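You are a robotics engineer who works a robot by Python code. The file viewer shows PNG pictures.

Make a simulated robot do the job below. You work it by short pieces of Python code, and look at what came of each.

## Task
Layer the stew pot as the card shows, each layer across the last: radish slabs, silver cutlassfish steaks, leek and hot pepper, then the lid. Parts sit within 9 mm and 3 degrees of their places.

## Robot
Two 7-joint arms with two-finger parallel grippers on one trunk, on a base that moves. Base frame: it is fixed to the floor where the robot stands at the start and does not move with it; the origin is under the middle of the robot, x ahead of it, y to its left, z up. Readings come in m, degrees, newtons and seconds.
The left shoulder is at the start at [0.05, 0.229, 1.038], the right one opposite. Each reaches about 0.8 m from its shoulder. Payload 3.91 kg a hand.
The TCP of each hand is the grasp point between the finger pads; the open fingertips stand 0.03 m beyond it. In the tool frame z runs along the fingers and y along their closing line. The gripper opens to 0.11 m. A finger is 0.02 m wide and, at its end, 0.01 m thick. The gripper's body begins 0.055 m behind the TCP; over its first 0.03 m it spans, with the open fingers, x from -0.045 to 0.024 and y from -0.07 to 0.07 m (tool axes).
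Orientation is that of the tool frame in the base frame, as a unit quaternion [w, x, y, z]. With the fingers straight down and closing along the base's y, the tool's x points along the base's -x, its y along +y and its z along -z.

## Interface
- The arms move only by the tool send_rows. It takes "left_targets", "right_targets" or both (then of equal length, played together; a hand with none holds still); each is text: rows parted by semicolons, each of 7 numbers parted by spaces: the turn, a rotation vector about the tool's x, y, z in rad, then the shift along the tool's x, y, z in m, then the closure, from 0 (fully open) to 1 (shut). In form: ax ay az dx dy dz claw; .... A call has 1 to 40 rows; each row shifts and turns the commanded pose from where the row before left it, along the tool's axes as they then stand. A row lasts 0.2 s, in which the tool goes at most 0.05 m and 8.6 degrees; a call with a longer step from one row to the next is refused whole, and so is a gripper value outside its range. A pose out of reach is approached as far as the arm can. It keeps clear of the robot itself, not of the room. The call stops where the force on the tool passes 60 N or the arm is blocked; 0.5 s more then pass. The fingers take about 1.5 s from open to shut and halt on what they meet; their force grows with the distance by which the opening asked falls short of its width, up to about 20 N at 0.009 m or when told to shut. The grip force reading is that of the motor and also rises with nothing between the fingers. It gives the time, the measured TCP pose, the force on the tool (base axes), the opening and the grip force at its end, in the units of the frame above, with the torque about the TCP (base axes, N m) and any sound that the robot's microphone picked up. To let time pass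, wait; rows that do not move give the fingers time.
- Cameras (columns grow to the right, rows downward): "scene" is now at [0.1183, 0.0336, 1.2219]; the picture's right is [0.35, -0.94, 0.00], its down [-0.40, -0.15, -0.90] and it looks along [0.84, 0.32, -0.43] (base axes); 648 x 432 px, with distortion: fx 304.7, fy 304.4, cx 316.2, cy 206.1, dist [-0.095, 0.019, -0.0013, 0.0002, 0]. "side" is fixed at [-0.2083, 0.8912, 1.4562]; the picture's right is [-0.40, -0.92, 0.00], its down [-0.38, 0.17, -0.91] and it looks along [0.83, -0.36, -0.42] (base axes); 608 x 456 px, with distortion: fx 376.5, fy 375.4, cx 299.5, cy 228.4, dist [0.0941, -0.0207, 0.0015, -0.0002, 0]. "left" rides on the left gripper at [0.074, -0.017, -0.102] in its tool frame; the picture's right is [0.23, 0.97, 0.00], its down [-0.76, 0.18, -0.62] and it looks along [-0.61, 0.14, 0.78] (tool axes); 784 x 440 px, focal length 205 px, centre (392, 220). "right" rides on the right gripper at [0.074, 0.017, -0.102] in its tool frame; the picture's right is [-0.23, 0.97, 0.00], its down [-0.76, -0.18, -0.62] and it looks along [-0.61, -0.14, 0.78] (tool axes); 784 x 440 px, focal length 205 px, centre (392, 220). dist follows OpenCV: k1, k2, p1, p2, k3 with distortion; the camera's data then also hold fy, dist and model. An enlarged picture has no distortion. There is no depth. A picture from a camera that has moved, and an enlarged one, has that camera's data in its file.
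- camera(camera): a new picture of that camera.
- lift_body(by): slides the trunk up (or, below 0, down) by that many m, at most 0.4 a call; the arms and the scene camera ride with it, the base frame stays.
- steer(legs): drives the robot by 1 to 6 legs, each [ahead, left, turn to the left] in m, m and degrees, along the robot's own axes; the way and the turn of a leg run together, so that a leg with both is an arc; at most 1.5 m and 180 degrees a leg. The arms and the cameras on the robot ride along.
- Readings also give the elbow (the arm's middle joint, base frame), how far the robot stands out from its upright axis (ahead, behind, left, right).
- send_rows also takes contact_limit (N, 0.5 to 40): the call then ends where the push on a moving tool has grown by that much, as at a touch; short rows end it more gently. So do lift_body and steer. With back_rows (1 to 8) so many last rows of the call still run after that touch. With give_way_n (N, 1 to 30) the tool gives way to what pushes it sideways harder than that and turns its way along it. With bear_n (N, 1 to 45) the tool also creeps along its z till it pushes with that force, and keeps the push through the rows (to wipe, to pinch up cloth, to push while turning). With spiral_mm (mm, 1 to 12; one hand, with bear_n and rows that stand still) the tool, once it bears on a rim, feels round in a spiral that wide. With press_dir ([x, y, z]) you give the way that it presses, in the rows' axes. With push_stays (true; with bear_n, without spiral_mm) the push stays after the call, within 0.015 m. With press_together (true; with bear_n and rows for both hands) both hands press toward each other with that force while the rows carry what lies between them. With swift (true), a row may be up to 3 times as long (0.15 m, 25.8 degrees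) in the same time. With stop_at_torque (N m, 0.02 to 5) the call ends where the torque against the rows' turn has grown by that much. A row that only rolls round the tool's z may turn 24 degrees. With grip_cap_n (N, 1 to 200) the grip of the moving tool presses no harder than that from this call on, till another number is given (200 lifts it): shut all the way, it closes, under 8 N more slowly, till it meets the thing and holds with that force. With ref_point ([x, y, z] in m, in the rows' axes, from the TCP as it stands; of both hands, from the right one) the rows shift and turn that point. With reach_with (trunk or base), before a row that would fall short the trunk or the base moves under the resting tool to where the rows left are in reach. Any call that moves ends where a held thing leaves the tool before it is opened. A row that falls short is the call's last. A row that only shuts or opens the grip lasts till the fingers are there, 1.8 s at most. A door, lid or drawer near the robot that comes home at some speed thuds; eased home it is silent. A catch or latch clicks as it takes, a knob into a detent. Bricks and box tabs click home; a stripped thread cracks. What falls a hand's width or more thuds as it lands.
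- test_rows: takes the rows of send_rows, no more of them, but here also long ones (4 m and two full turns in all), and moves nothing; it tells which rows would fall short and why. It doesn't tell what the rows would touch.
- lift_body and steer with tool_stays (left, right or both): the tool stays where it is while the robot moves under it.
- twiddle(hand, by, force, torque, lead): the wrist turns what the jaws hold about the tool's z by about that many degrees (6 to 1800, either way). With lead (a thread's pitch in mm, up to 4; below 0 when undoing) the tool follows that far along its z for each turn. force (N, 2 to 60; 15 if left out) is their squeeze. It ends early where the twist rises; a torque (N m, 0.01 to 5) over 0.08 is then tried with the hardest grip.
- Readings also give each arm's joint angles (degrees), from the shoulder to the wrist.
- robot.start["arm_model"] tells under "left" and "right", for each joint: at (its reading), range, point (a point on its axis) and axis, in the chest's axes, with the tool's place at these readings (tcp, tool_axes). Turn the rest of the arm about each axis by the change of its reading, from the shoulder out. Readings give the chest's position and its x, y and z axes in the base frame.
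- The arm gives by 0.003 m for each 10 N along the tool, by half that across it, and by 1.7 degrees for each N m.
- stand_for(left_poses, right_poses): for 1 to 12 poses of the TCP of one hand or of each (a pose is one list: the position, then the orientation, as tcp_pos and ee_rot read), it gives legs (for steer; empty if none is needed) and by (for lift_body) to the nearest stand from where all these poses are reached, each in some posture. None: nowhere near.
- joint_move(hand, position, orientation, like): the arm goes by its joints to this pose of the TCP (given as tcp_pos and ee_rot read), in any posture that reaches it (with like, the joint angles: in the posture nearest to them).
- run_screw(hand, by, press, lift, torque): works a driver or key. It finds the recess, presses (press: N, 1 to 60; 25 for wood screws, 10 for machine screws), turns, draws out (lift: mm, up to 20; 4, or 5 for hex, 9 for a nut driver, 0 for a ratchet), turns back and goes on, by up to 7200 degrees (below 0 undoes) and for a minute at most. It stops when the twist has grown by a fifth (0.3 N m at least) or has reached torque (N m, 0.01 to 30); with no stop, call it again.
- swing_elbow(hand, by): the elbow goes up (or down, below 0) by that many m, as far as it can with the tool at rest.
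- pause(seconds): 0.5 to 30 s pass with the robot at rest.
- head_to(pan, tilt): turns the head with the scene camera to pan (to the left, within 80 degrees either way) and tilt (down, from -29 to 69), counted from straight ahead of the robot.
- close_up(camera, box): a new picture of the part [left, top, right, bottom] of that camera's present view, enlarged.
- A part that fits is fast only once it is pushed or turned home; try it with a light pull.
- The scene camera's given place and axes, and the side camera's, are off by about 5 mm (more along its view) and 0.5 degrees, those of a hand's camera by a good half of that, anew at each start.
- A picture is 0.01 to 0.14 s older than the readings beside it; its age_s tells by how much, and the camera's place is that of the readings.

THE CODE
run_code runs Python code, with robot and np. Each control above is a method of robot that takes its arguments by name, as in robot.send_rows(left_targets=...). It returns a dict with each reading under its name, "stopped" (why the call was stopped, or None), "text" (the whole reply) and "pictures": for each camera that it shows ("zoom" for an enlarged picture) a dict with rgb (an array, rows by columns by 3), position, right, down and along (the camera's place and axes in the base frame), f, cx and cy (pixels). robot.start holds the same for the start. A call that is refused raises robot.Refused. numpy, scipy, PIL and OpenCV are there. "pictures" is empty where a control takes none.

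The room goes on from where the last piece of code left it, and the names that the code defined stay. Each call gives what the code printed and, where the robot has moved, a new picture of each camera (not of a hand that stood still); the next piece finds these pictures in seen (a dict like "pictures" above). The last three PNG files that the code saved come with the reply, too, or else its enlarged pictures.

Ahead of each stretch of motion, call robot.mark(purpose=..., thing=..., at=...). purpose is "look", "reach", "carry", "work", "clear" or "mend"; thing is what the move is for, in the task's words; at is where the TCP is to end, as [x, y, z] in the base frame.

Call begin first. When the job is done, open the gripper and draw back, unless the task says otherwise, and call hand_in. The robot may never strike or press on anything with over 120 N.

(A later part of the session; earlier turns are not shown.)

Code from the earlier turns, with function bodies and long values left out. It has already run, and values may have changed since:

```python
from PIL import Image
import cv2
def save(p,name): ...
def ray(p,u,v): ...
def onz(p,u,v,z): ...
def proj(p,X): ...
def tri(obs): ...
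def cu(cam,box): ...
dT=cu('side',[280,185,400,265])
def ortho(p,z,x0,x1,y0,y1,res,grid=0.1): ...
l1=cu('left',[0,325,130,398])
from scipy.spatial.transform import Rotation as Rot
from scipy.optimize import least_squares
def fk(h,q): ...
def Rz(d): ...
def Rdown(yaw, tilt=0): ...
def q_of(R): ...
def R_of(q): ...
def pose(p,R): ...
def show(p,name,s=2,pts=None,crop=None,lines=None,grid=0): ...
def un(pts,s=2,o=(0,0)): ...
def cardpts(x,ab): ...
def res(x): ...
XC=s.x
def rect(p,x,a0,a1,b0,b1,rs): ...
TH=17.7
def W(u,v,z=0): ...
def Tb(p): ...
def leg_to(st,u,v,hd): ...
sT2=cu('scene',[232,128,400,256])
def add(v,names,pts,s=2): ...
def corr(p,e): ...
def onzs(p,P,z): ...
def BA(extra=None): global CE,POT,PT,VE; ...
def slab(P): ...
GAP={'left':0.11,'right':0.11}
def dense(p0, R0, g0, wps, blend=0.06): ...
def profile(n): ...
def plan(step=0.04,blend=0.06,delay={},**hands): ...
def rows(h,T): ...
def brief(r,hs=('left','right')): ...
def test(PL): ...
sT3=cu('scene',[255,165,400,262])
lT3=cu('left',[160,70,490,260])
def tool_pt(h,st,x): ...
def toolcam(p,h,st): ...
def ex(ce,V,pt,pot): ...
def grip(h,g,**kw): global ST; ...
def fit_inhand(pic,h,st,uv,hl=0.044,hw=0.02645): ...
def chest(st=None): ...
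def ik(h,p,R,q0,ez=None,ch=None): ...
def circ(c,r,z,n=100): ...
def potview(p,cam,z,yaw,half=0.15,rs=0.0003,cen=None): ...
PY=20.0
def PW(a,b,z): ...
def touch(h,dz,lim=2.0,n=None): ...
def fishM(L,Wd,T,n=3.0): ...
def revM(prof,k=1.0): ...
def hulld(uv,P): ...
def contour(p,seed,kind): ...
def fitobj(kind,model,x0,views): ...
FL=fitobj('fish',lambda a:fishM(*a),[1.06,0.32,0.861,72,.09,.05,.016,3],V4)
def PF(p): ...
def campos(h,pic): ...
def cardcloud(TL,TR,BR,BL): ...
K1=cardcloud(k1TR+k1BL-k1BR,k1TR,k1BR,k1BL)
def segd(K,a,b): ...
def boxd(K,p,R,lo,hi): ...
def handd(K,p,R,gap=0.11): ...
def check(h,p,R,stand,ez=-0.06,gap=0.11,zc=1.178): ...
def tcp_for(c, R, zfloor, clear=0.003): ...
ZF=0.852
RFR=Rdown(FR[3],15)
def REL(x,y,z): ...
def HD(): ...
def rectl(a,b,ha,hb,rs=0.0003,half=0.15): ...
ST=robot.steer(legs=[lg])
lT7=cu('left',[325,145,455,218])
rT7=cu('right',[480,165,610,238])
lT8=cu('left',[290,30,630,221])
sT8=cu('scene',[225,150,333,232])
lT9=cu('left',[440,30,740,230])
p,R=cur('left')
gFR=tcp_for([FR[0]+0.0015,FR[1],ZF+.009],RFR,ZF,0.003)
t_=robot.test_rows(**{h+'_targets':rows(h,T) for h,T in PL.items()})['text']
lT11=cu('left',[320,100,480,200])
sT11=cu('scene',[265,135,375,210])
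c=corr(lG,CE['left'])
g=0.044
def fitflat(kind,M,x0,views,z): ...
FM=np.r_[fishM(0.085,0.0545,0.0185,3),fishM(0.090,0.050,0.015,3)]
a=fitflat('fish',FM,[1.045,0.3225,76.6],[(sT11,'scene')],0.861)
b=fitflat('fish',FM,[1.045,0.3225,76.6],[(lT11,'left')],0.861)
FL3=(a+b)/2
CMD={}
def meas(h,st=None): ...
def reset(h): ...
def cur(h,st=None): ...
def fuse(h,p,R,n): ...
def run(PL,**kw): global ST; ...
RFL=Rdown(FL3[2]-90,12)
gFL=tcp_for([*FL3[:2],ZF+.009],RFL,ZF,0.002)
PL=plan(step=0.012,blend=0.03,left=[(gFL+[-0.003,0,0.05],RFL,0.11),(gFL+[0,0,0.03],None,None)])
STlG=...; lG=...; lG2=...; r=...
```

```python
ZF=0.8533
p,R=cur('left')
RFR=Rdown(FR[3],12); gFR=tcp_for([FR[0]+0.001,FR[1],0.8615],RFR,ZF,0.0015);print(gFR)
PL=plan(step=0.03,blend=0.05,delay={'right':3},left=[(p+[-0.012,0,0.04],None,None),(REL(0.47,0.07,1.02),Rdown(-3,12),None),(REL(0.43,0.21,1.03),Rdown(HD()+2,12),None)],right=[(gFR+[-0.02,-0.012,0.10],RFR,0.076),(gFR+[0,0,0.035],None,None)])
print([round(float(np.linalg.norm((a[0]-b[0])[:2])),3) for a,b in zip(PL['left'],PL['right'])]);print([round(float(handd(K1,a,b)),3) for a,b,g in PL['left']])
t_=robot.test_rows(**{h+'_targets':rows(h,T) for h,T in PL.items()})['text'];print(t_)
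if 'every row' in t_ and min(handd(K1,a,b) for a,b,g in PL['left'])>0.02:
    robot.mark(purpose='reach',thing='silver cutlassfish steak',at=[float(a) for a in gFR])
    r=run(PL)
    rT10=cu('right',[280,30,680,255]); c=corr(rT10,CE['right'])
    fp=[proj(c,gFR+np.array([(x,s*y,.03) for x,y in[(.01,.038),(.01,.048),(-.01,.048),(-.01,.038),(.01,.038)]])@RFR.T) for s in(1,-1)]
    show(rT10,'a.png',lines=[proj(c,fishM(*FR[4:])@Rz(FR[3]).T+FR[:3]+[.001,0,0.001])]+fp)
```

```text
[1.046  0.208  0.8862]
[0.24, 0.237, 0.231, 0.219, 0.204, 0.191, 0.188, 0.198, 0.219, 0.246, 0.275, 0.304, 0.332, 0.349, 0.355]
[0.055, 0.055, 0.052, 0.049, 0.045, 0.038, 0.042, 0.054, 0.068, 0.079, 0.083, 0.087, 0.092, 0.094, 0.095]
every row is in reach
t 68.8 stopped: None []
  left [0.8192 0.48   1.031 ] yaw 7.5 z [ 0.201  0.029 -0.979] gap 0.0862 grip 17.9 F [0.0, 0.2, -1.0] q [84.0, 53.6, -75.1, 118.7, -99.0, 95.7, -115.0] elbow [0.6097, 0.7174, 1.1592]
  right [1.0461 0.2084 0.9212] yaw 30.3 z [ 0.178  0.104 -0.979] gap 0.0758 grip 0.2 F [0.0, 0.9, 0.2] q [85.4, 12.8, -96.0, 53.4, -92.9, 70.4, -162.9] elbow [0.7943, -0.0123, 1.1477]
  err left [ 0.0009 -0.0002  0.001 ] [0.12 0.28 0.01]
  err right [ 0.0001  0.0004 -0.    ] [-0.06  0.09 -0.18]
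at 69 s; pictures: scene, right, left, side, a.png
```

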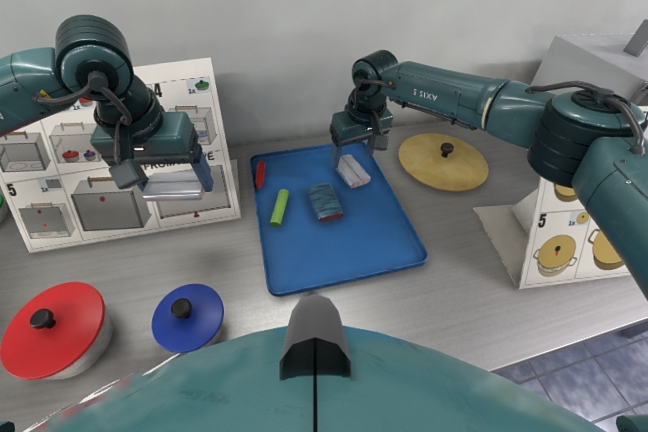

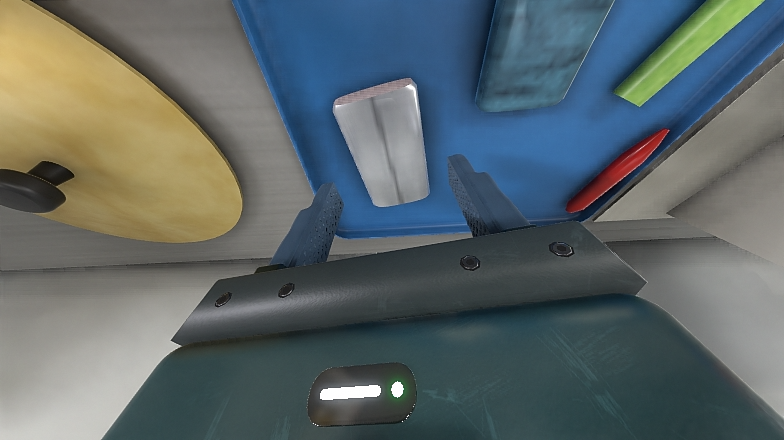

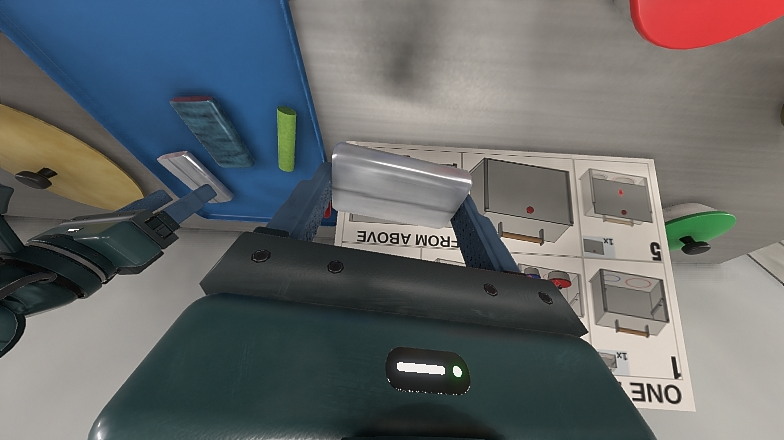

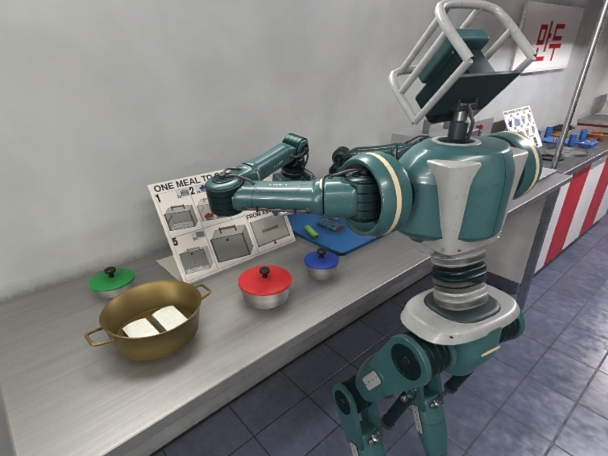

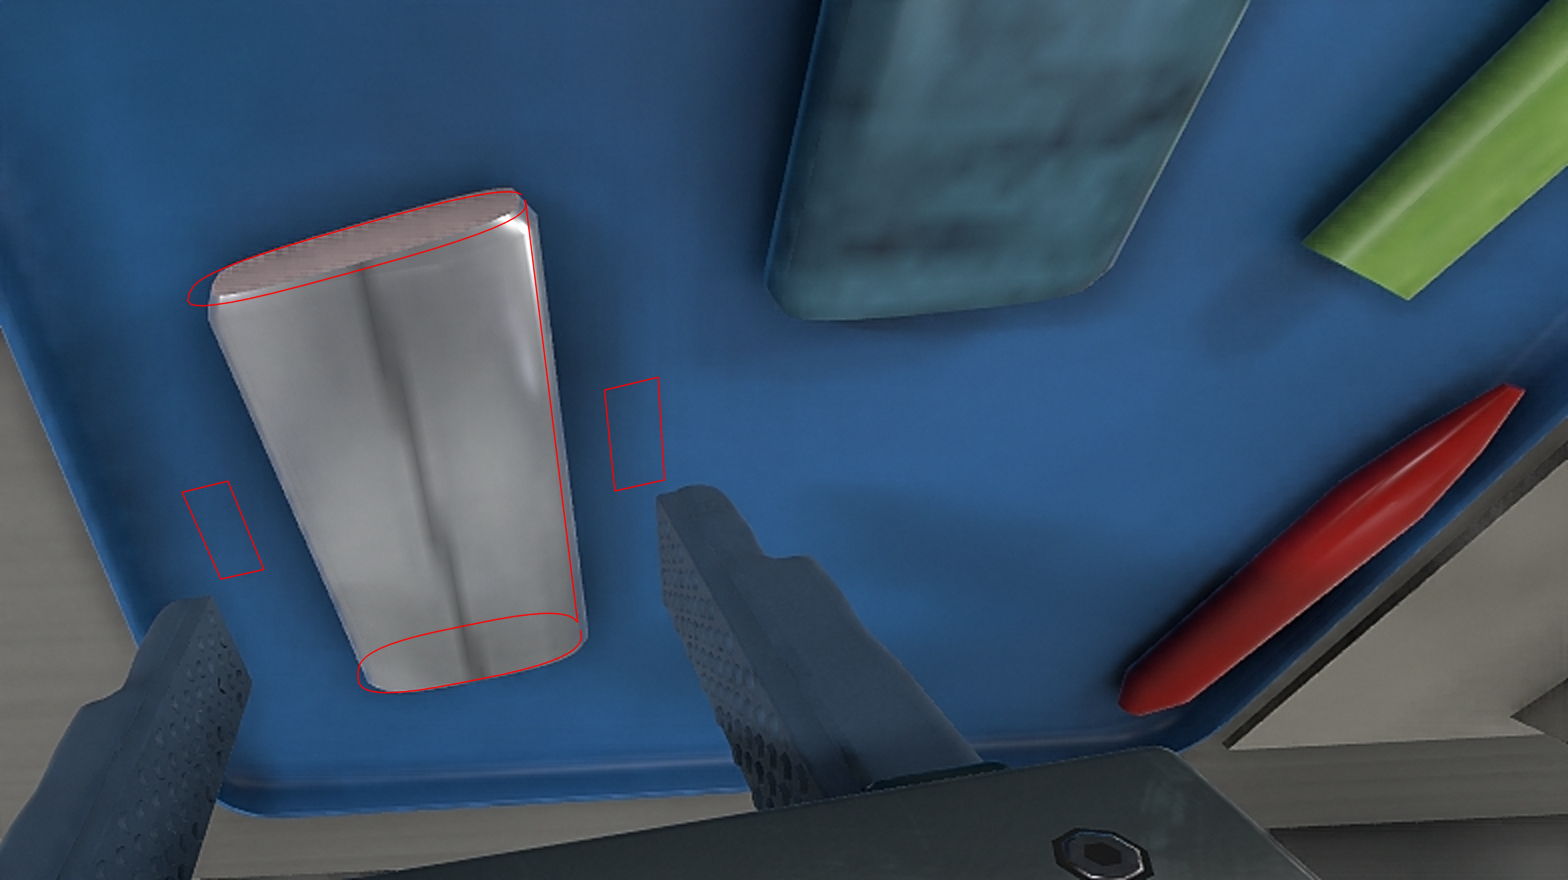

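```python
gFR=gFR+RFR[:,1]*0.0012; gFR[2]=0.8858
r=run(plan(step=0.014,right=[(gFR,RFR,0.076)]))
if r['stopped'] is None and abs(r['right_contact_force'][2])<4:
    r=grip('right',0,grip_cap_n=200); rG=cu('right',[270,85,510,280]); STrG=ST; CrG=cur('right')
    robot.mark(purpose='carry',thing='silver cutlassfish steak',at=[float(a) for a in PW(-0.0305,0.005,0.902)])
    r=run(plan(step=0.012,right=[(cur('right')[0]+[0,0,0.025],None,None)]))
    rG2=cu('right',[270,85,510,280]); Image.fromarray(np.vstack([rG['rgb'],rG2['rgb']])).save('a.png')
```

```text
t 69.9 stopped: None []
  right [1.0464 0.2082 0.8849] yaw 30.3 z [ 0.178  0.104 -0.979] gap 0.0758 grip 0.0 F [0.9, 0.1, 0.9] q [82.0, 11.4, -96.9, 50.6, -94.1, 67.1, -163.9] elbow [0.7939, -0.0058, 1.1312]
  err right [ 0.001  -0.0008 -0.0009] [-0.06  0.09 -0.18]
t 71.2 stopped: None []
  right [1.0459 0.2081 0.8852] yaw 30.3 z [ 0.182  0.103 -0.978] gap 0.05 grip 19.2 F [0.2, 0.8, 1.2] q [82.1, 11.8, -97.0, 51.5, -94.4, 66.8, -163.3] elbow [0.7924, -0.0069, 1.1295]
t 72.3 stopped: None []
  right [1.0438 0.2104 0.9102] yaw 30.3 z [ 0.184  0.103 -0.977] gap 0.05 grip 19.3 F [-0.1, 0.3, -0.2] q [84.4, 12.9, -96.4, 54.0, -93.9, 69.0, -162.1] elbow [0.7932, -0.0148, 1.1452]
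  err right [-0.0019  0.0017 -0.0003] [-0.06 -0.3  -0.14]
at 72 s; pictures: scene, right, side, a.png
```

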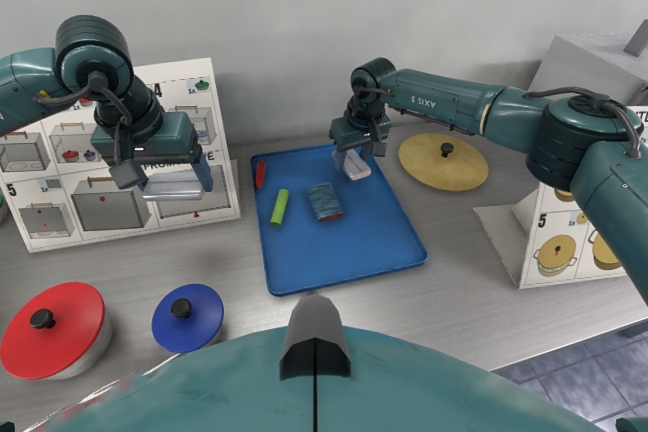

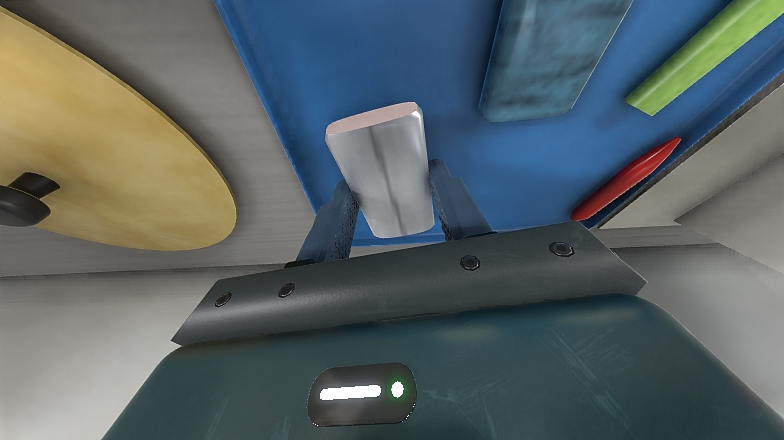

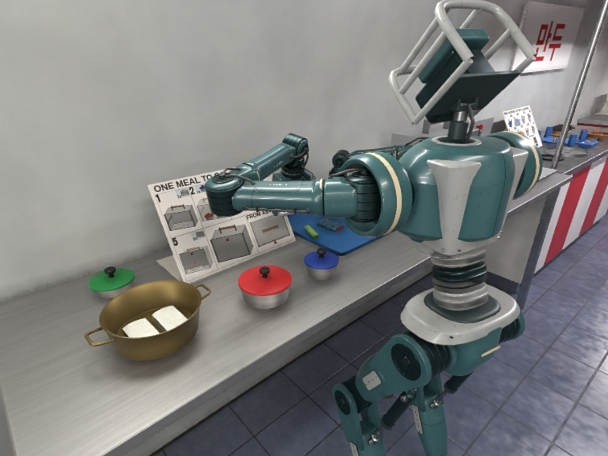

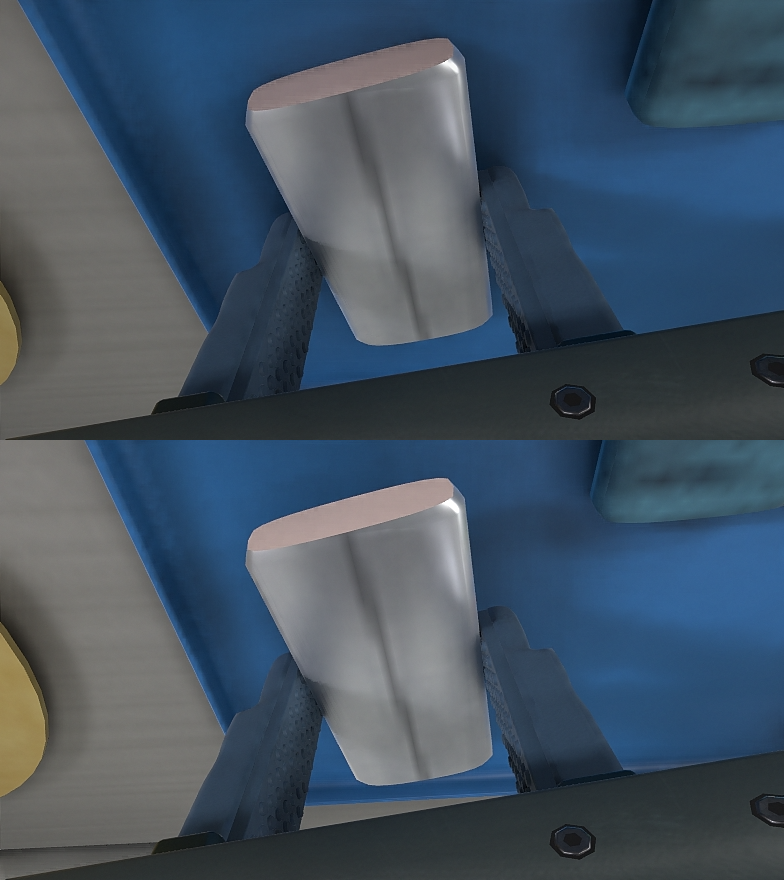

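```python
def inhand(kind,M,pic,h,st,Rlev,x0,zc):
    # object pose in a level frame whose origin is the TCP; Rlev is the tool's orientation there
    t=toolcam(pic,h,st); t['position']=Rlev@t['position']
    for k in('right','down','along'): t[k]=Rlev@t[k]
    c=corr(t,CE[h]); P=contour(pic,proj(c,np.r_[x0[:2],zc])[0],kind)
    d=hulld(proj(c,M@Rz(x0[2]).T+np.r_[x0[:2],zc]),P); P=P[abs(d)<16]
    s=least_squares(lambda x:np.r_[hulld(proj(c,M@Rz(x[2]).T+np.r_[x[:2],x[3]]),P)+0.4,(x[3]-zc)/0.0001],np.r_[x0,zc],x_scale=[.001,.001,1,.001],loss='soft_l1',f_scale=1.5)
    print(kind,'in hand',s.x,'rms',s.fun.std().round(2),len(P)); return s.x
HL=inhand('fish',FM,lG2,'left',STlG,Rdown(0,12),[.005,0,90],-.0235)
HR=inhand('fish',FM,rG2,'right',STrG,Rdown(0,12),[.005,0,0],-.0235)
p,R=cur('right')
PL=plan(step=0.04,blend=0.05,right=[(p+[-0.012,0,0.04],None,None),(REL(0.45,-0.06,1.03),Rdown(HD()-70,12),None)])
t_=robot.test_rows(**{h+'_targets':rows(h,T) for h,T in PL.items()})['text'];print(t_)
if 'every row' in t_:
    r=run(PL)
    sT12=cu('scene',[225,150,333,232]); sL12=cu('scene',[388,124,496,196])
    if r['stopped'] is None:
        lg=leg_to(ST,0.385,0.575,TH);print(lg)
        ST=robot.steer(legs=[lg]);brief(ST);print(Tb(ST['chest position']),HD()-TH); reset('left');reset('right')
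```

```text
fish in hand [ 0.0038  0.0009 89.6382 -0.0245] rms 6.74 403
fish in hand [ 0.0061 -0.0014  0.4193 -0.0296] rms 7.05 183
every row is in reach
t 76.4 stopped: None []
  right [0.8651 0.214  1.0293] yaw -64.0 z [ 0.094 -0.188 -0.978] gap 0.05 grip 19.3 F [0.1, 0.0, 0.2] q [100.6, 18.4, -95.8, 95.5, -87.0, 96.7, -34.0] elbow [0.7866, -0.0414, 1.232]
  err right [-0.0007  0.0005 -0.0007] [-0.05 -0.16  0.49]
[-0.128, 0.4732, 12.2]
t 80.8 stopped: None []
  left [0.5345 0.992  1.0299] yaw 19.6 z [ 0.191  0.065 -0.979] gap 0.0862 grip 18.1 F [-0.5, -0.6, -0.6] q [84.0, 53.6, -75.1, 118.8, -99.0, 95.6, -115.0] elbow [0.2835, 1.1812, 1.1595]
  right [0.6355 0.7419 1.0296] yaw -52.2 z [ 0.131 -0.166 -0.977] gap 0.05 grip 19.8 F [0.0, 0.4, -0.7] q [100.6, 18.4, -95.8, 95.5, -87.1, 96.7, -34.0] elbow [0.6113, 0.4726, 1.229]
[0.3803 0.5724 1.1766] 0.0
at 81 s; pictures: scene, right, left, side, 125_zoom.png, 126_zoom.png
```

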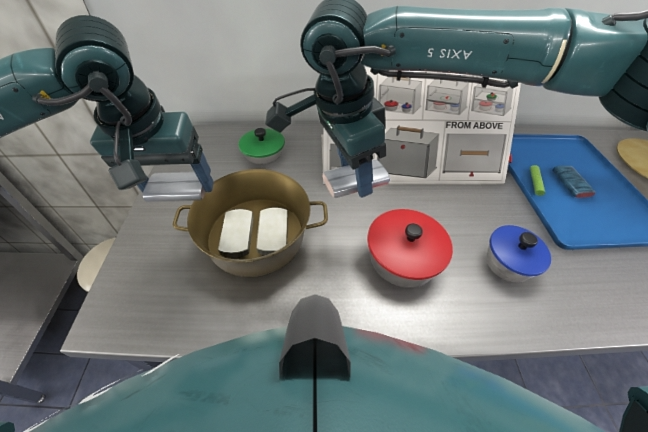

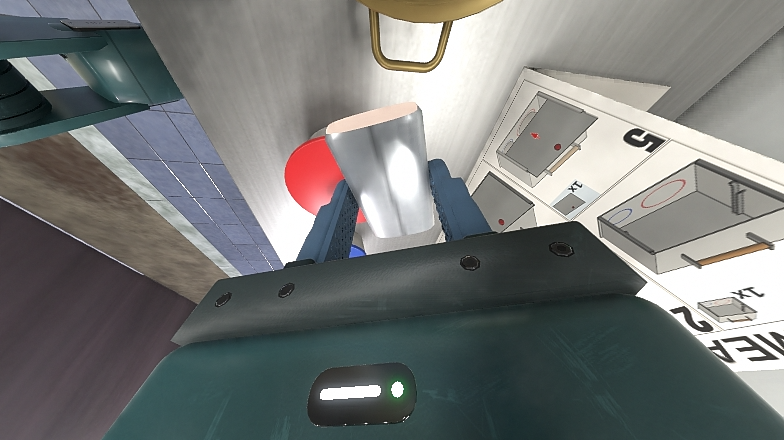

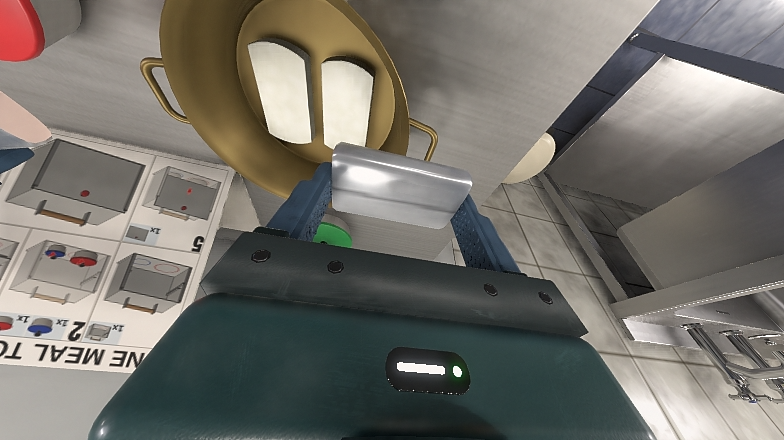

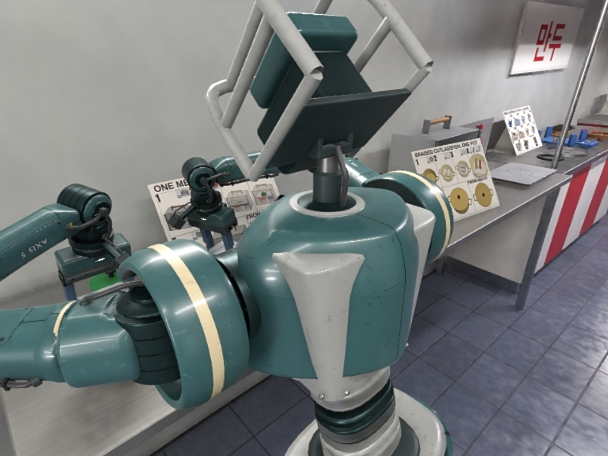

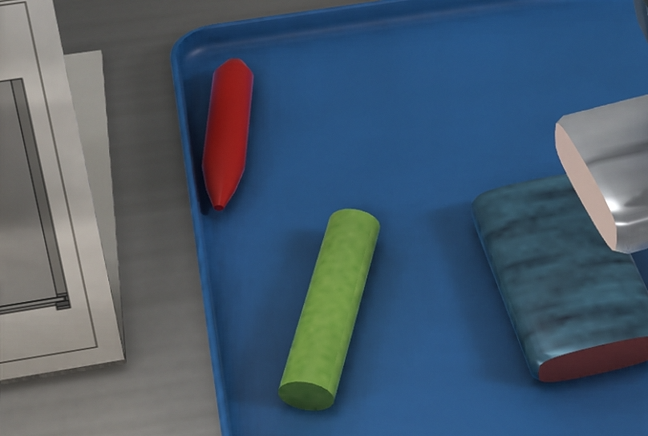

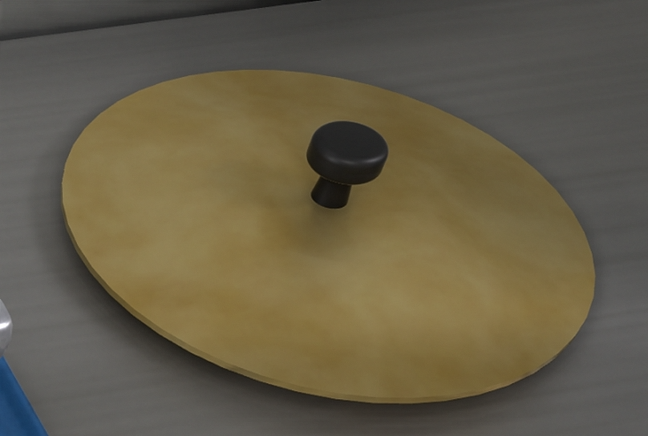

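```python
def inhand_pts(M,pic,h,st,Rlev,x0,zc,P):
    t=toolcam(pic,h,st); t['position']=Rlev@t['position']
    for k in('right','down','along'): t[k]=Rlev@t[k]
    c=corr(t,CE[h]); P=np.array(P,float)
    s=least_squares(lambda x:np.r_[hulld(proj(c,M@Rz(x[2]).T+np.r_[x[:2],x[3]]),P),(x[3]-zc)/0.0003],np.r_[x0,zc],x_scale=[.001,.001,1,.001],loss='soft_l1',f_scale=2)
    print('in hand',s.x,'rms',s.fun.std().round(2)); return s.x
FM=np.r_[fishM(0.085,0.053,0.018,3),fishM(0.089,0.049,0.015,3)]
HL=inhand_pts(FM,lG,'left',STlG,Rdown(0,12),[.005,0,90],-.0235,[(184,113),(400,160),(632,213),(649,255),(610,325),(547,417),(528,422),(350,389),(168,357),(154,344),(151,250),(153,160),(167,120)])
HR=inhand_pts(FM,rG,'right',STrG,Rdown(0,12),[.005,0,0],-.0235,[(247,125),(249,100),(262,86),(350,57),(445,38),(456,41),(465,57),(478,180),(492,313),(484,326),(430,341),(372,346),(356,340),(300,230)])
Image.fromarray(rect(corr(l1,CE['left']),XC,0.09,0.33,0.05,0.17,0.00018)).save('a.png')
```

```text
in hand [ 0.004   0.0011 89.9356 -0.0252] rms 4.52
in hand [ 0.0038  0.0004 -1.0917 -0.0233] rms 4.21
at 81 s; pictures: a.png
```

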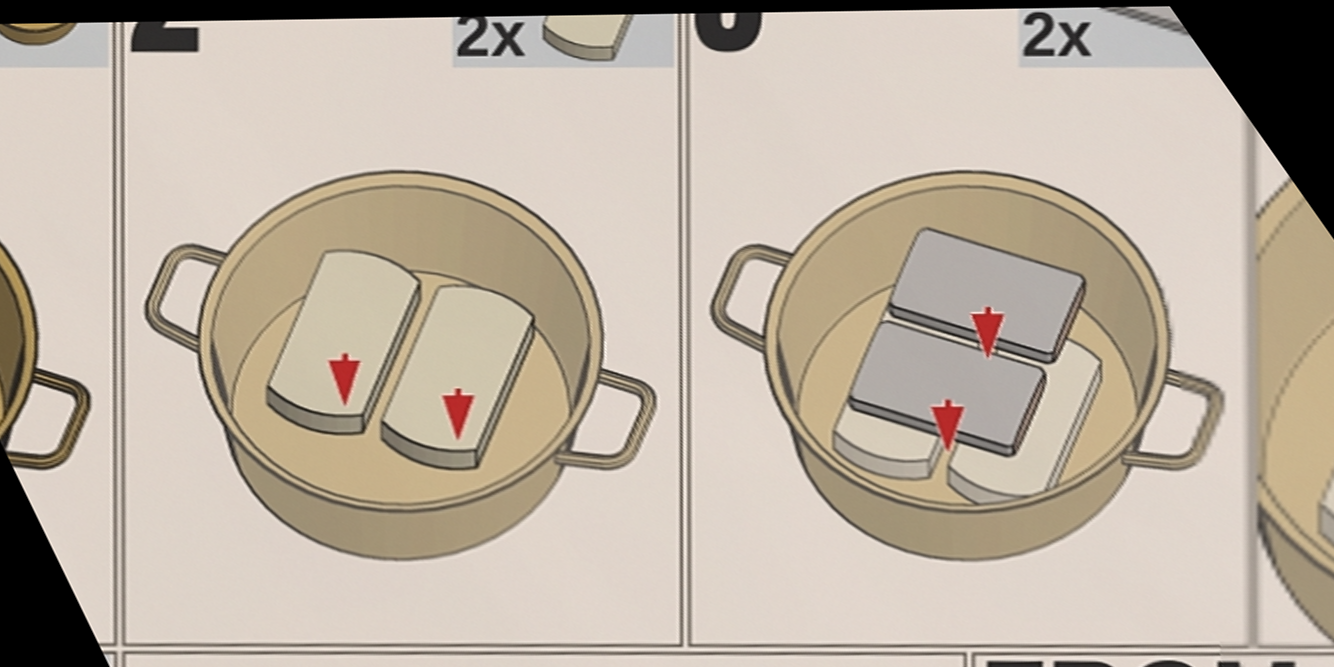

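```python
tR=PW(-0.031,0.004,0.0); RR=Rdown(PY-90,12)
PL=plan(step=0.03,blend=0.05,right=[(tR+[0,0,1.0],RR,None),(tR+[0,0,0.905],None,None)],left=[(REL(0.47,0.39,1.03),None,None)])
# let the left hand finish its short way early
n=len(PL['left']); p0,R0=cur('left'); p1=REL(0.47,0.39,1.03); pr=np.r_[profile(8),np.ones(n-8)]
PL['left']=[(p0+(p1-p0)*s,R0,0) for s in pr]
print([round(float(np.linalg.norm((a[0]-b[0])[:2])),3) for a,b in zip(PL['left'],PL['right'])])
t_=robot.test_rows(**{h+'_targets':rows(h,T) for h,T in PL.items()})['text'];print(t_)
if 'every row' in t_:
    robot.mark(purpose='carry',thing='silver cutlassfish steak',at=[float(a) for a in tR+[0,0,0.901]])
    r=run(PL)
    sP=cu('scene',[170,170,340,283]); show(sP,'a.png')
    rP=cu('right',[230,40,550,260]); show(rP,'b.png'); print(PF(cur('right')[0]))
```

```text
[0.27, 0.273, 0.276, 0.281, 0.285, 0.291, 0.288, 0.281, 0.276, 0.276, 0.276, 0.276]
every row is in reach
t 83.8 stopped: None []
  right [0.5589 0.9021 0.9041] yaw -69.8 z [ 0.07  -0.192 -0.979] gap 0.05 grip 19.7 F [0.4, -0.4, -0.5] q [86.3, -16.1, -103.1, 61.0, -90.2, 89.2, -14.8] elbow [0.5502, 0.6486, 1.155]
  left [0.5177 1.1749 1.0308] yaw 19.6 z [ 0.19   0.067 -0.979] gap 0.0862 grip 17.9 F [-0.2, -0.8, -0.8] q [80.8, 71.8, -71.6, 101.8, -96.8, 89.9, -149.3] elbow [0.1904, 1.2032, 1.1626]
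  err right [-0.0013 -0.0017 -0.0009] [0.19 0.11 0.22]
  err left [ 0.0013 -0.0011  0.0008] [0.11 0.02 0.01]
[[-0.0319  0.0034  0.9045]]
at 84 s; pictures: scene, right, left, side, a.png, b.png
```

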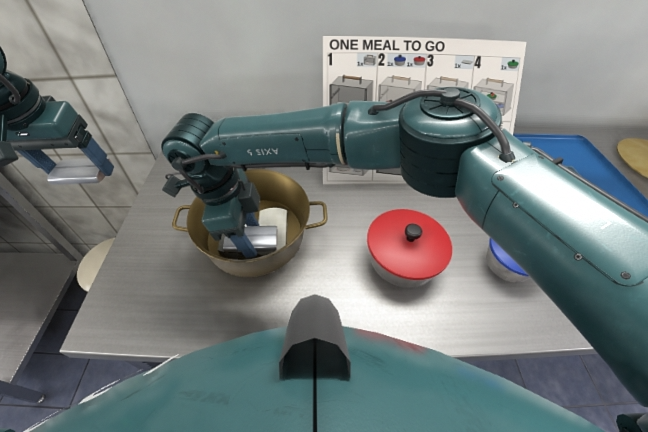

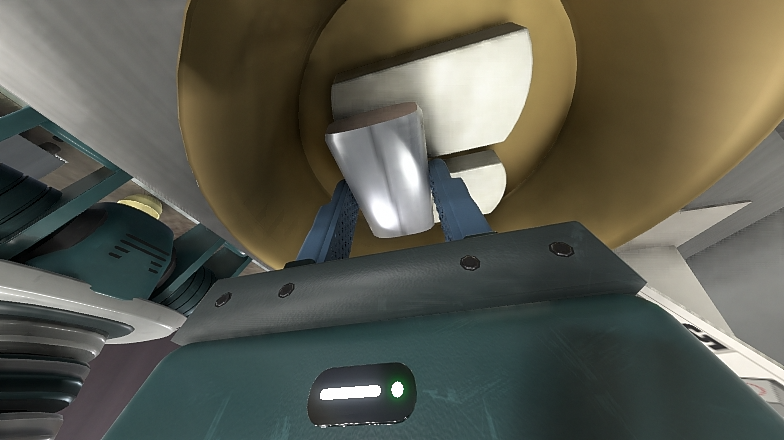

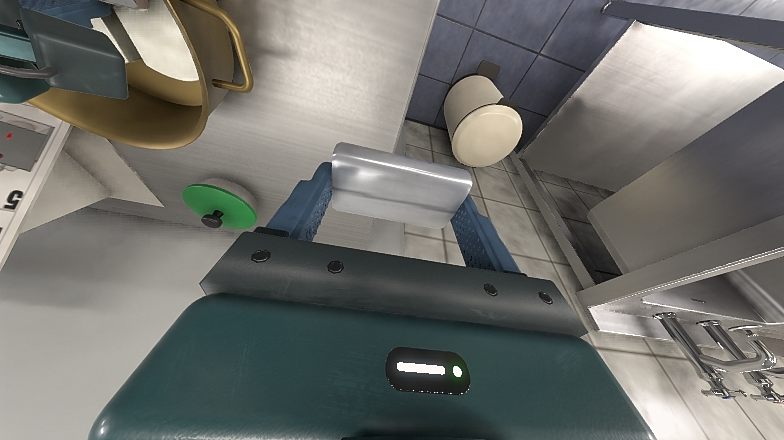

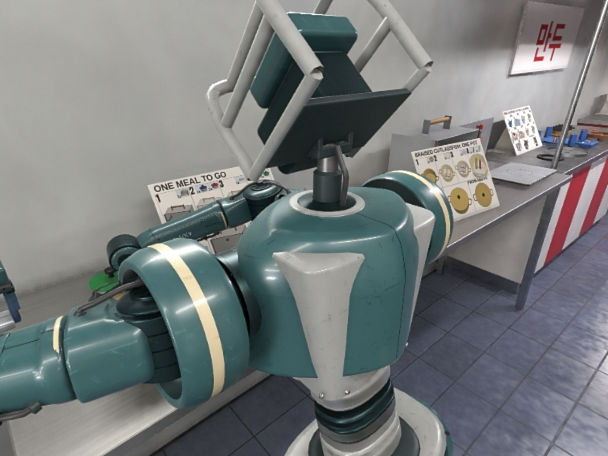

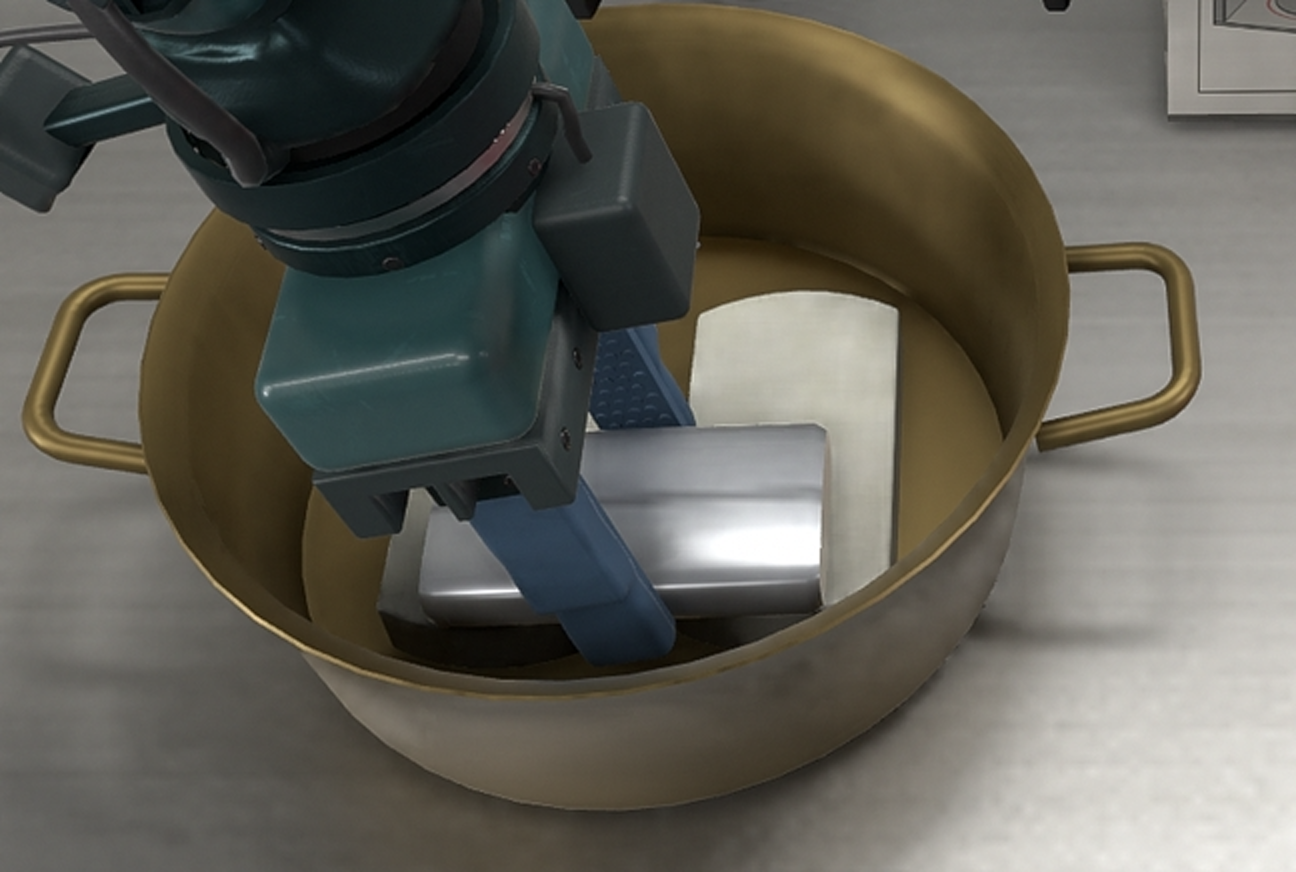

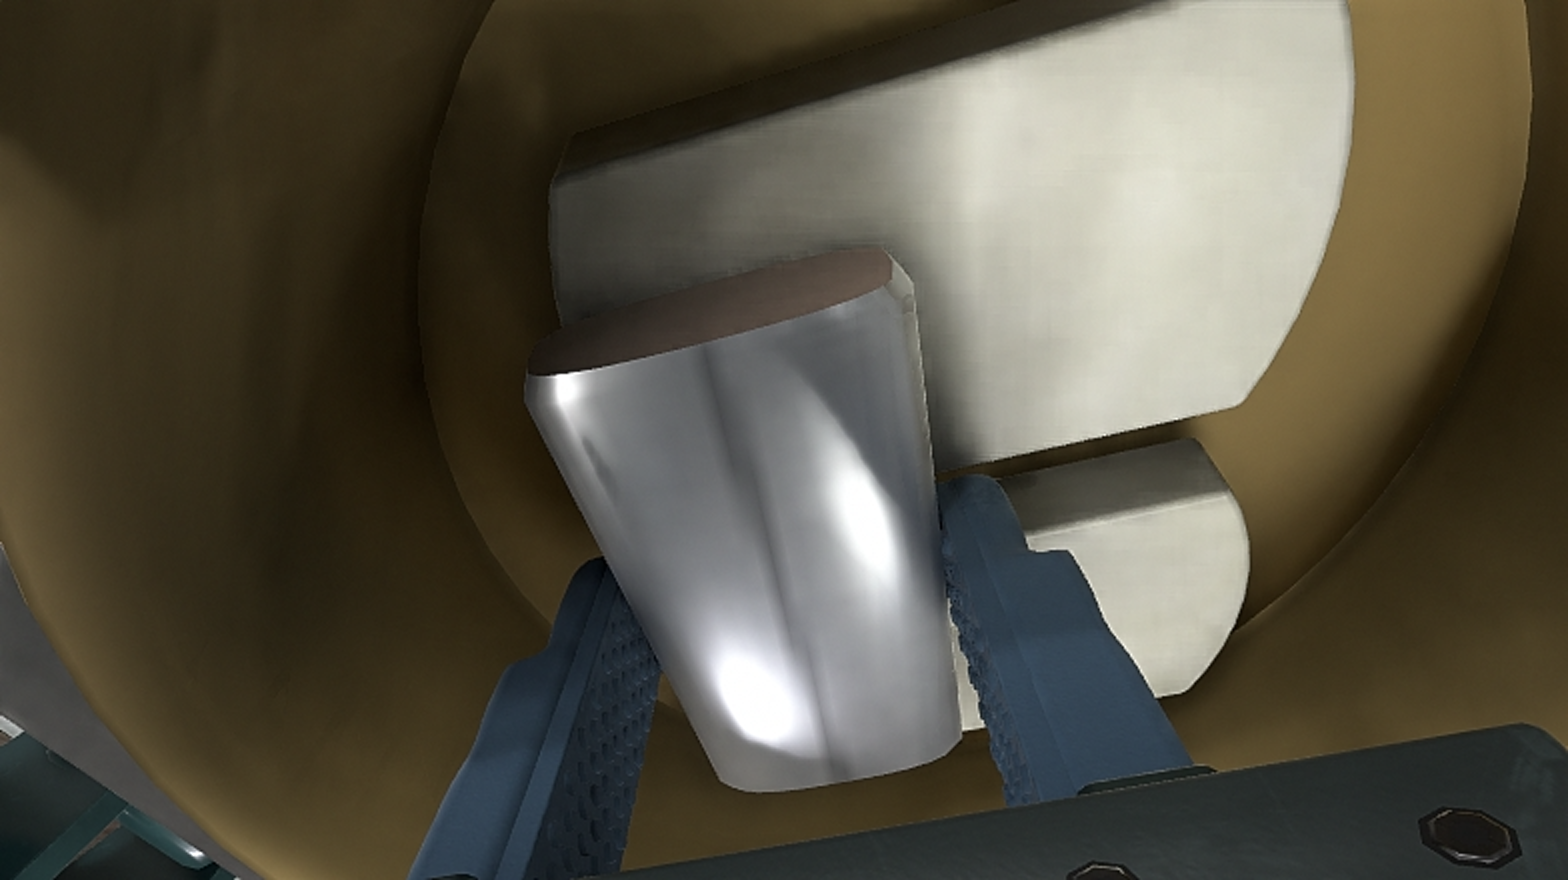

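```python
im=potview(sP,'scene',0.8865,PY); cv2.polylines(im,[rectl(-.031,0,.0265,.045)],True,(255,0,0)); Image.fromarray(im[200:800,0:1000]).save('c.png')
PP=fitobj('pep',lambda a:revM([(a[0]/2,a[4]),(a[0]/2-a[2],a[1]),(-a[0]/2+a[3],a[1]),(-a[0]/2+a[3]/2,a[7]),(-a[0]/2,a[5])],a[6]),np.r_[PP[:11],0.0065],[(sT12,'scene'),(sT2,'scene'),(lT7,'left'),(lT8,'left'),(rT7,'right')])
LK=fitobj('leek',lambda a:revM([(a[0]/2,a[1]),(-a[0]/2,a[1])],a[2]),LK,[(sT2,'scene'),(lT3,'left'),(dT,'side'),(sT12,'scene'),(sT8,'scene'),(sT3,'scene')])
ims=[]
for p,cam in [(sT12,'scene'),(lT7,'left'),(lT8,'left'),(lT9,'left'),(rT7,'right'),(rT10,'right')]:
    im=potview(p,cam,0.865,PP[3],half=0.06,rs=0.00025,cen=PP[:2]).copy()
    for k in(-20,-10,0,10): cv2.line(im,(240+4*k,0),(240+4*k,480),(255,255,0),1)
    cv2.line(im,(0,240),(480,240),(255,255,0),1); ims.append(im)
Image.fromarray(np.vstack([np.hstack(ims[:3]),np.hstack(ims[3:])])).save('a.png')
```

```text
pep [1.0183 0.413  0.8601 8.5373 0.0905 0.0087 0.009  0.0238 0.0041 0.0024
 0.8039 0.0063] rms 1.28 table [1.0956 0.0838 0.8601]
leek [ 0.9222  0.3509  0.8604 -1.8729  0.0897  0.0104  0.7837] rms 0.58 table [0.9852 0.054  0.8604]
at 84 s; pictures: c.png, a.png
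```

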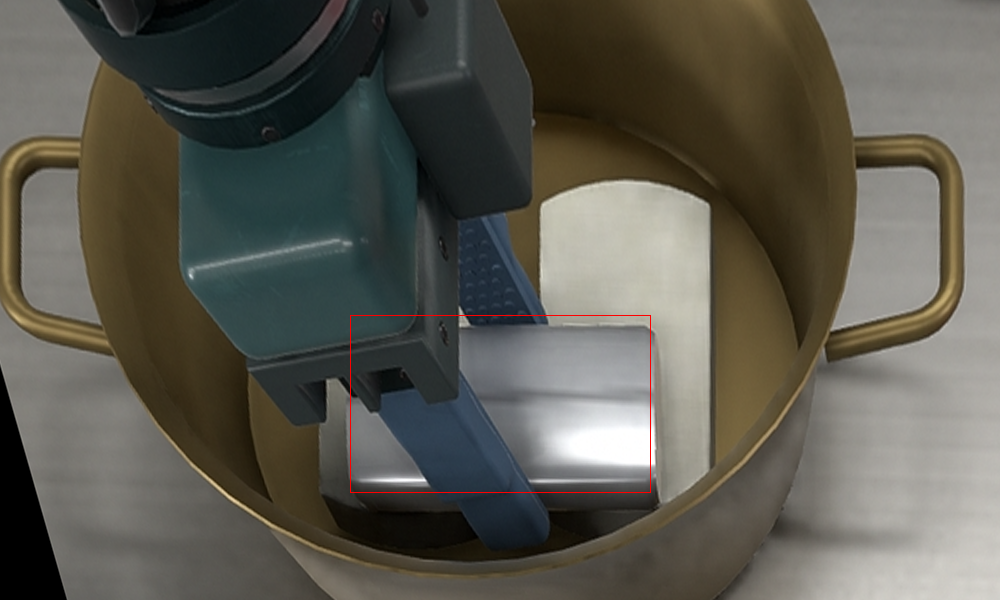

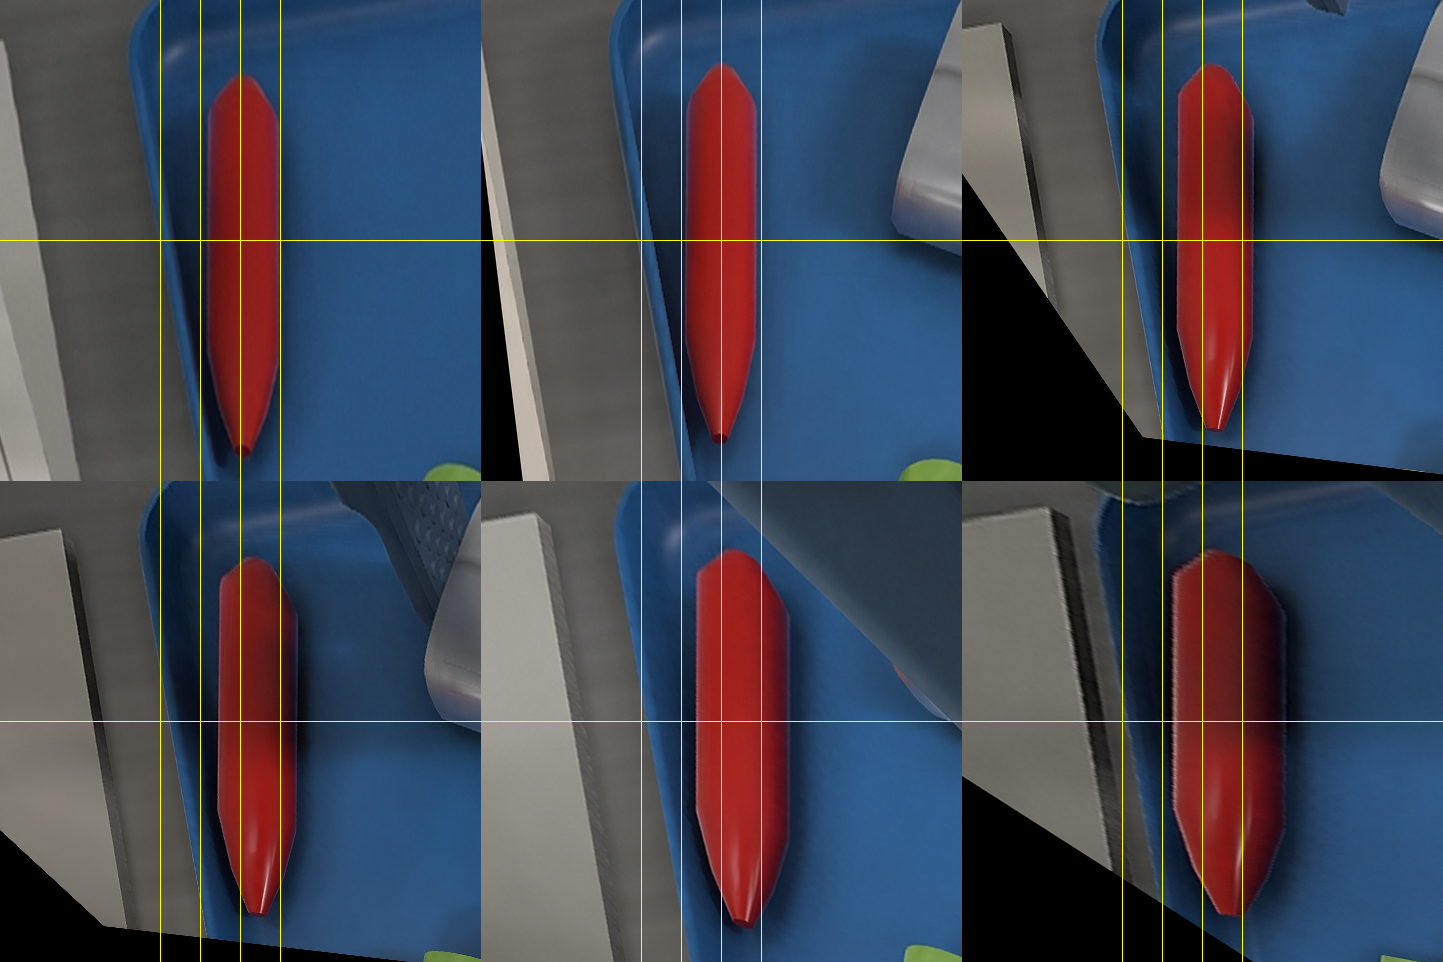

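```python
p,R=cur('right'); sh=Rz(PY)@[0.002,0,0]
r=run({'right':[(p+sh*min(1,(i+1)/2)-[0,0,0.0012*(i+1)],R,0) for i in range(7)]},contact_limit=2.0)
print(PF(cur('right')[0]))
if r['stopped'] and cur('right')[0][2]<0.9035:
    robot.mark(purpose='clear',thing='silver cutlassfish steak',at=[float(a) for a in REL(0.45,-0.33,1.04)])
    r=grip('right',0.064)
    p,R=cur('right'); tL=PW(0.031-0.004,-0.0005,0.0); RL=Rdown(PY,12)
    PL=plan(step=0.04,blend=0.04,delay={'left':5},right=[([*p[:2],1.0],None,None),(REL(0.45,-0.33,1.04),Rdown(HD()-18),0.03)],left=[(tL+[0,0,1.01],RL,None),(tL+[0,0,0.927],None,None)])
    print([round(float(np.linalg.norm((a[0]-b[0])[:2])),3) for a,b in zip(PL['left'],PL['right'])]); test(PL)
```

```text
t 85.0 stopped: stopped in row 3 (right hand): the force on the tool changed by as much as was asked; the commanded pose now lies on the row's line, as far along as the tool got []
  right [0.5614 0.9036 0.9031] yaw -69.8 z [ 0.07  -0.192 -0.979] gap 0.05 grip 19.1 F [-0.4, -1.2, 0.0] q [86.2, -16.2, -103.2, 60.7, -90.3, 89.1, -15.0] elbow [0.5528, 0.6446, 1.1538]
  err right [-0.    -0.     0.007] [0.1  0.06 0.11]
[[-0.03    0.0034  0.9031]]
t 85.5 stopped: None []
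  right [0.5608 0.9051 0.9038] yaw -69.8 z [ 0.07  -0.192 -0.979] gap 0.0642 grip 0.1 F [0.6, 0.1, -0.9] q [86.2, -16.4, -103.2, 60.4, -90.3, 89.1, -15.1] elbow [0.5542, 0.6462, 1.1526]
[0.275, 0.275, 0.276, 0.29, 0.32, 0.35, 0.365, 0.365, 0.365, 0.365, 0.365, 0.366, 0.368, 0.385, 0.419, 0.441, 0.448]
17 rows; every row is in reach
at 86 s; pictures: scene, right, side
```

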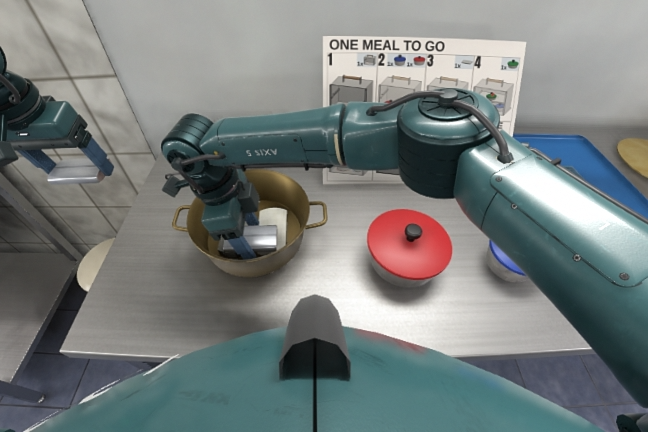

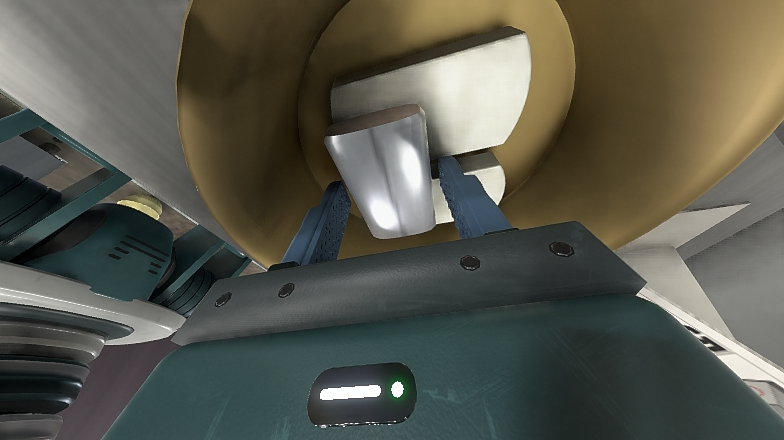

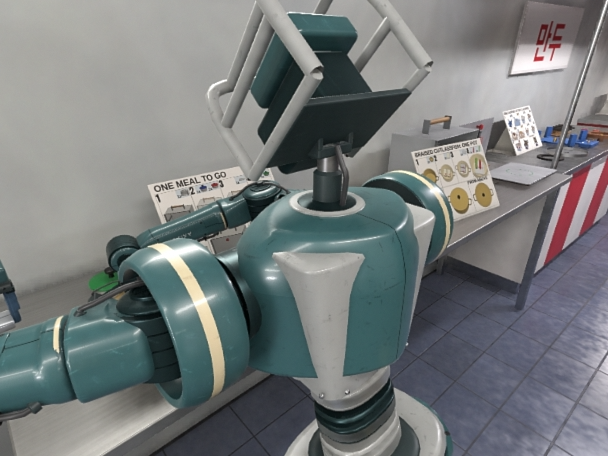

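```python
robot.mark(purpose='carry',thing='silver cutlassfish steak',at=[float(a) for a in tL+[0,0,0.902]])
PL=plan(step=0.037,blend=0.04,delay={'left':4},right=[([*p[:2],1.0],None,None),(REL(0.45,-0.33,1.04),Rdown(HD()-18),0.03)],left=[(tL+[0,0,1.01],RL,None),(tL+[0,0,0.925],None,None)])
r=run(PL)
sP=cu('scene',[170,170,340,283]); show(sP,'a.png')
lP=cu('left',[230,20,560,240]); c=corr(lP,CE['left']); print(PF(cur('left')[0]),PF(campos('left',lP)))
im=potview(lP,'left',0.877,PY); cv2.polylines(im,[rectl(-.031,0,.0268,.045)],True,(255,0,0))
im2=potview(lP,'left',0.868,PY); cv2.polylines(im2,[rectl(0,.0345,.044,.0265),rectl(0,-.0345,.044,.0265)],True,(255,0,0))
Image.fromarray(np.hstack([im[200:800,200:800],im2[200:800,200:800]])).save('b.png')
```

```text
t 89.5 stopped: None []
  right [0.7181 0.4835 1.0425] yaw -0.5 z [ 0.  0. -1.] gap 0.0318 grip 0.2 F [0.5, 0.5, -0.1] q [99.5, 63.8, -91.5, 101.8, -84.5, 96.0, -123.4] elbow [0.5356, 0.2488, 1.1971]
  left [0.6165 0.9192 0.9249] yaw 20.2 z [ 0.197  0.071 -0.978] gap 0.0862 grip 18.0 F [0.0, 0.4, -1.1] q [74.9, 33.6, -82.5, 101.7, -113.8, 87.2, -110.6] elbow [0.3699, 1.1216, 1.1085]
  err right [-0.0007  0.0005  0.0025] [-0.   -0.   -0.16]
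  err left [ 0.0002 -0.0002 -0.0001] [-0.01 -0.13  0.15]
[[ 0.0271 -0.0006  0.925 ]] [[ 0.0269 -0.0004  0.925 ]]
at 90 s; pictures: scene, right, left, side, a.png, b.png
```

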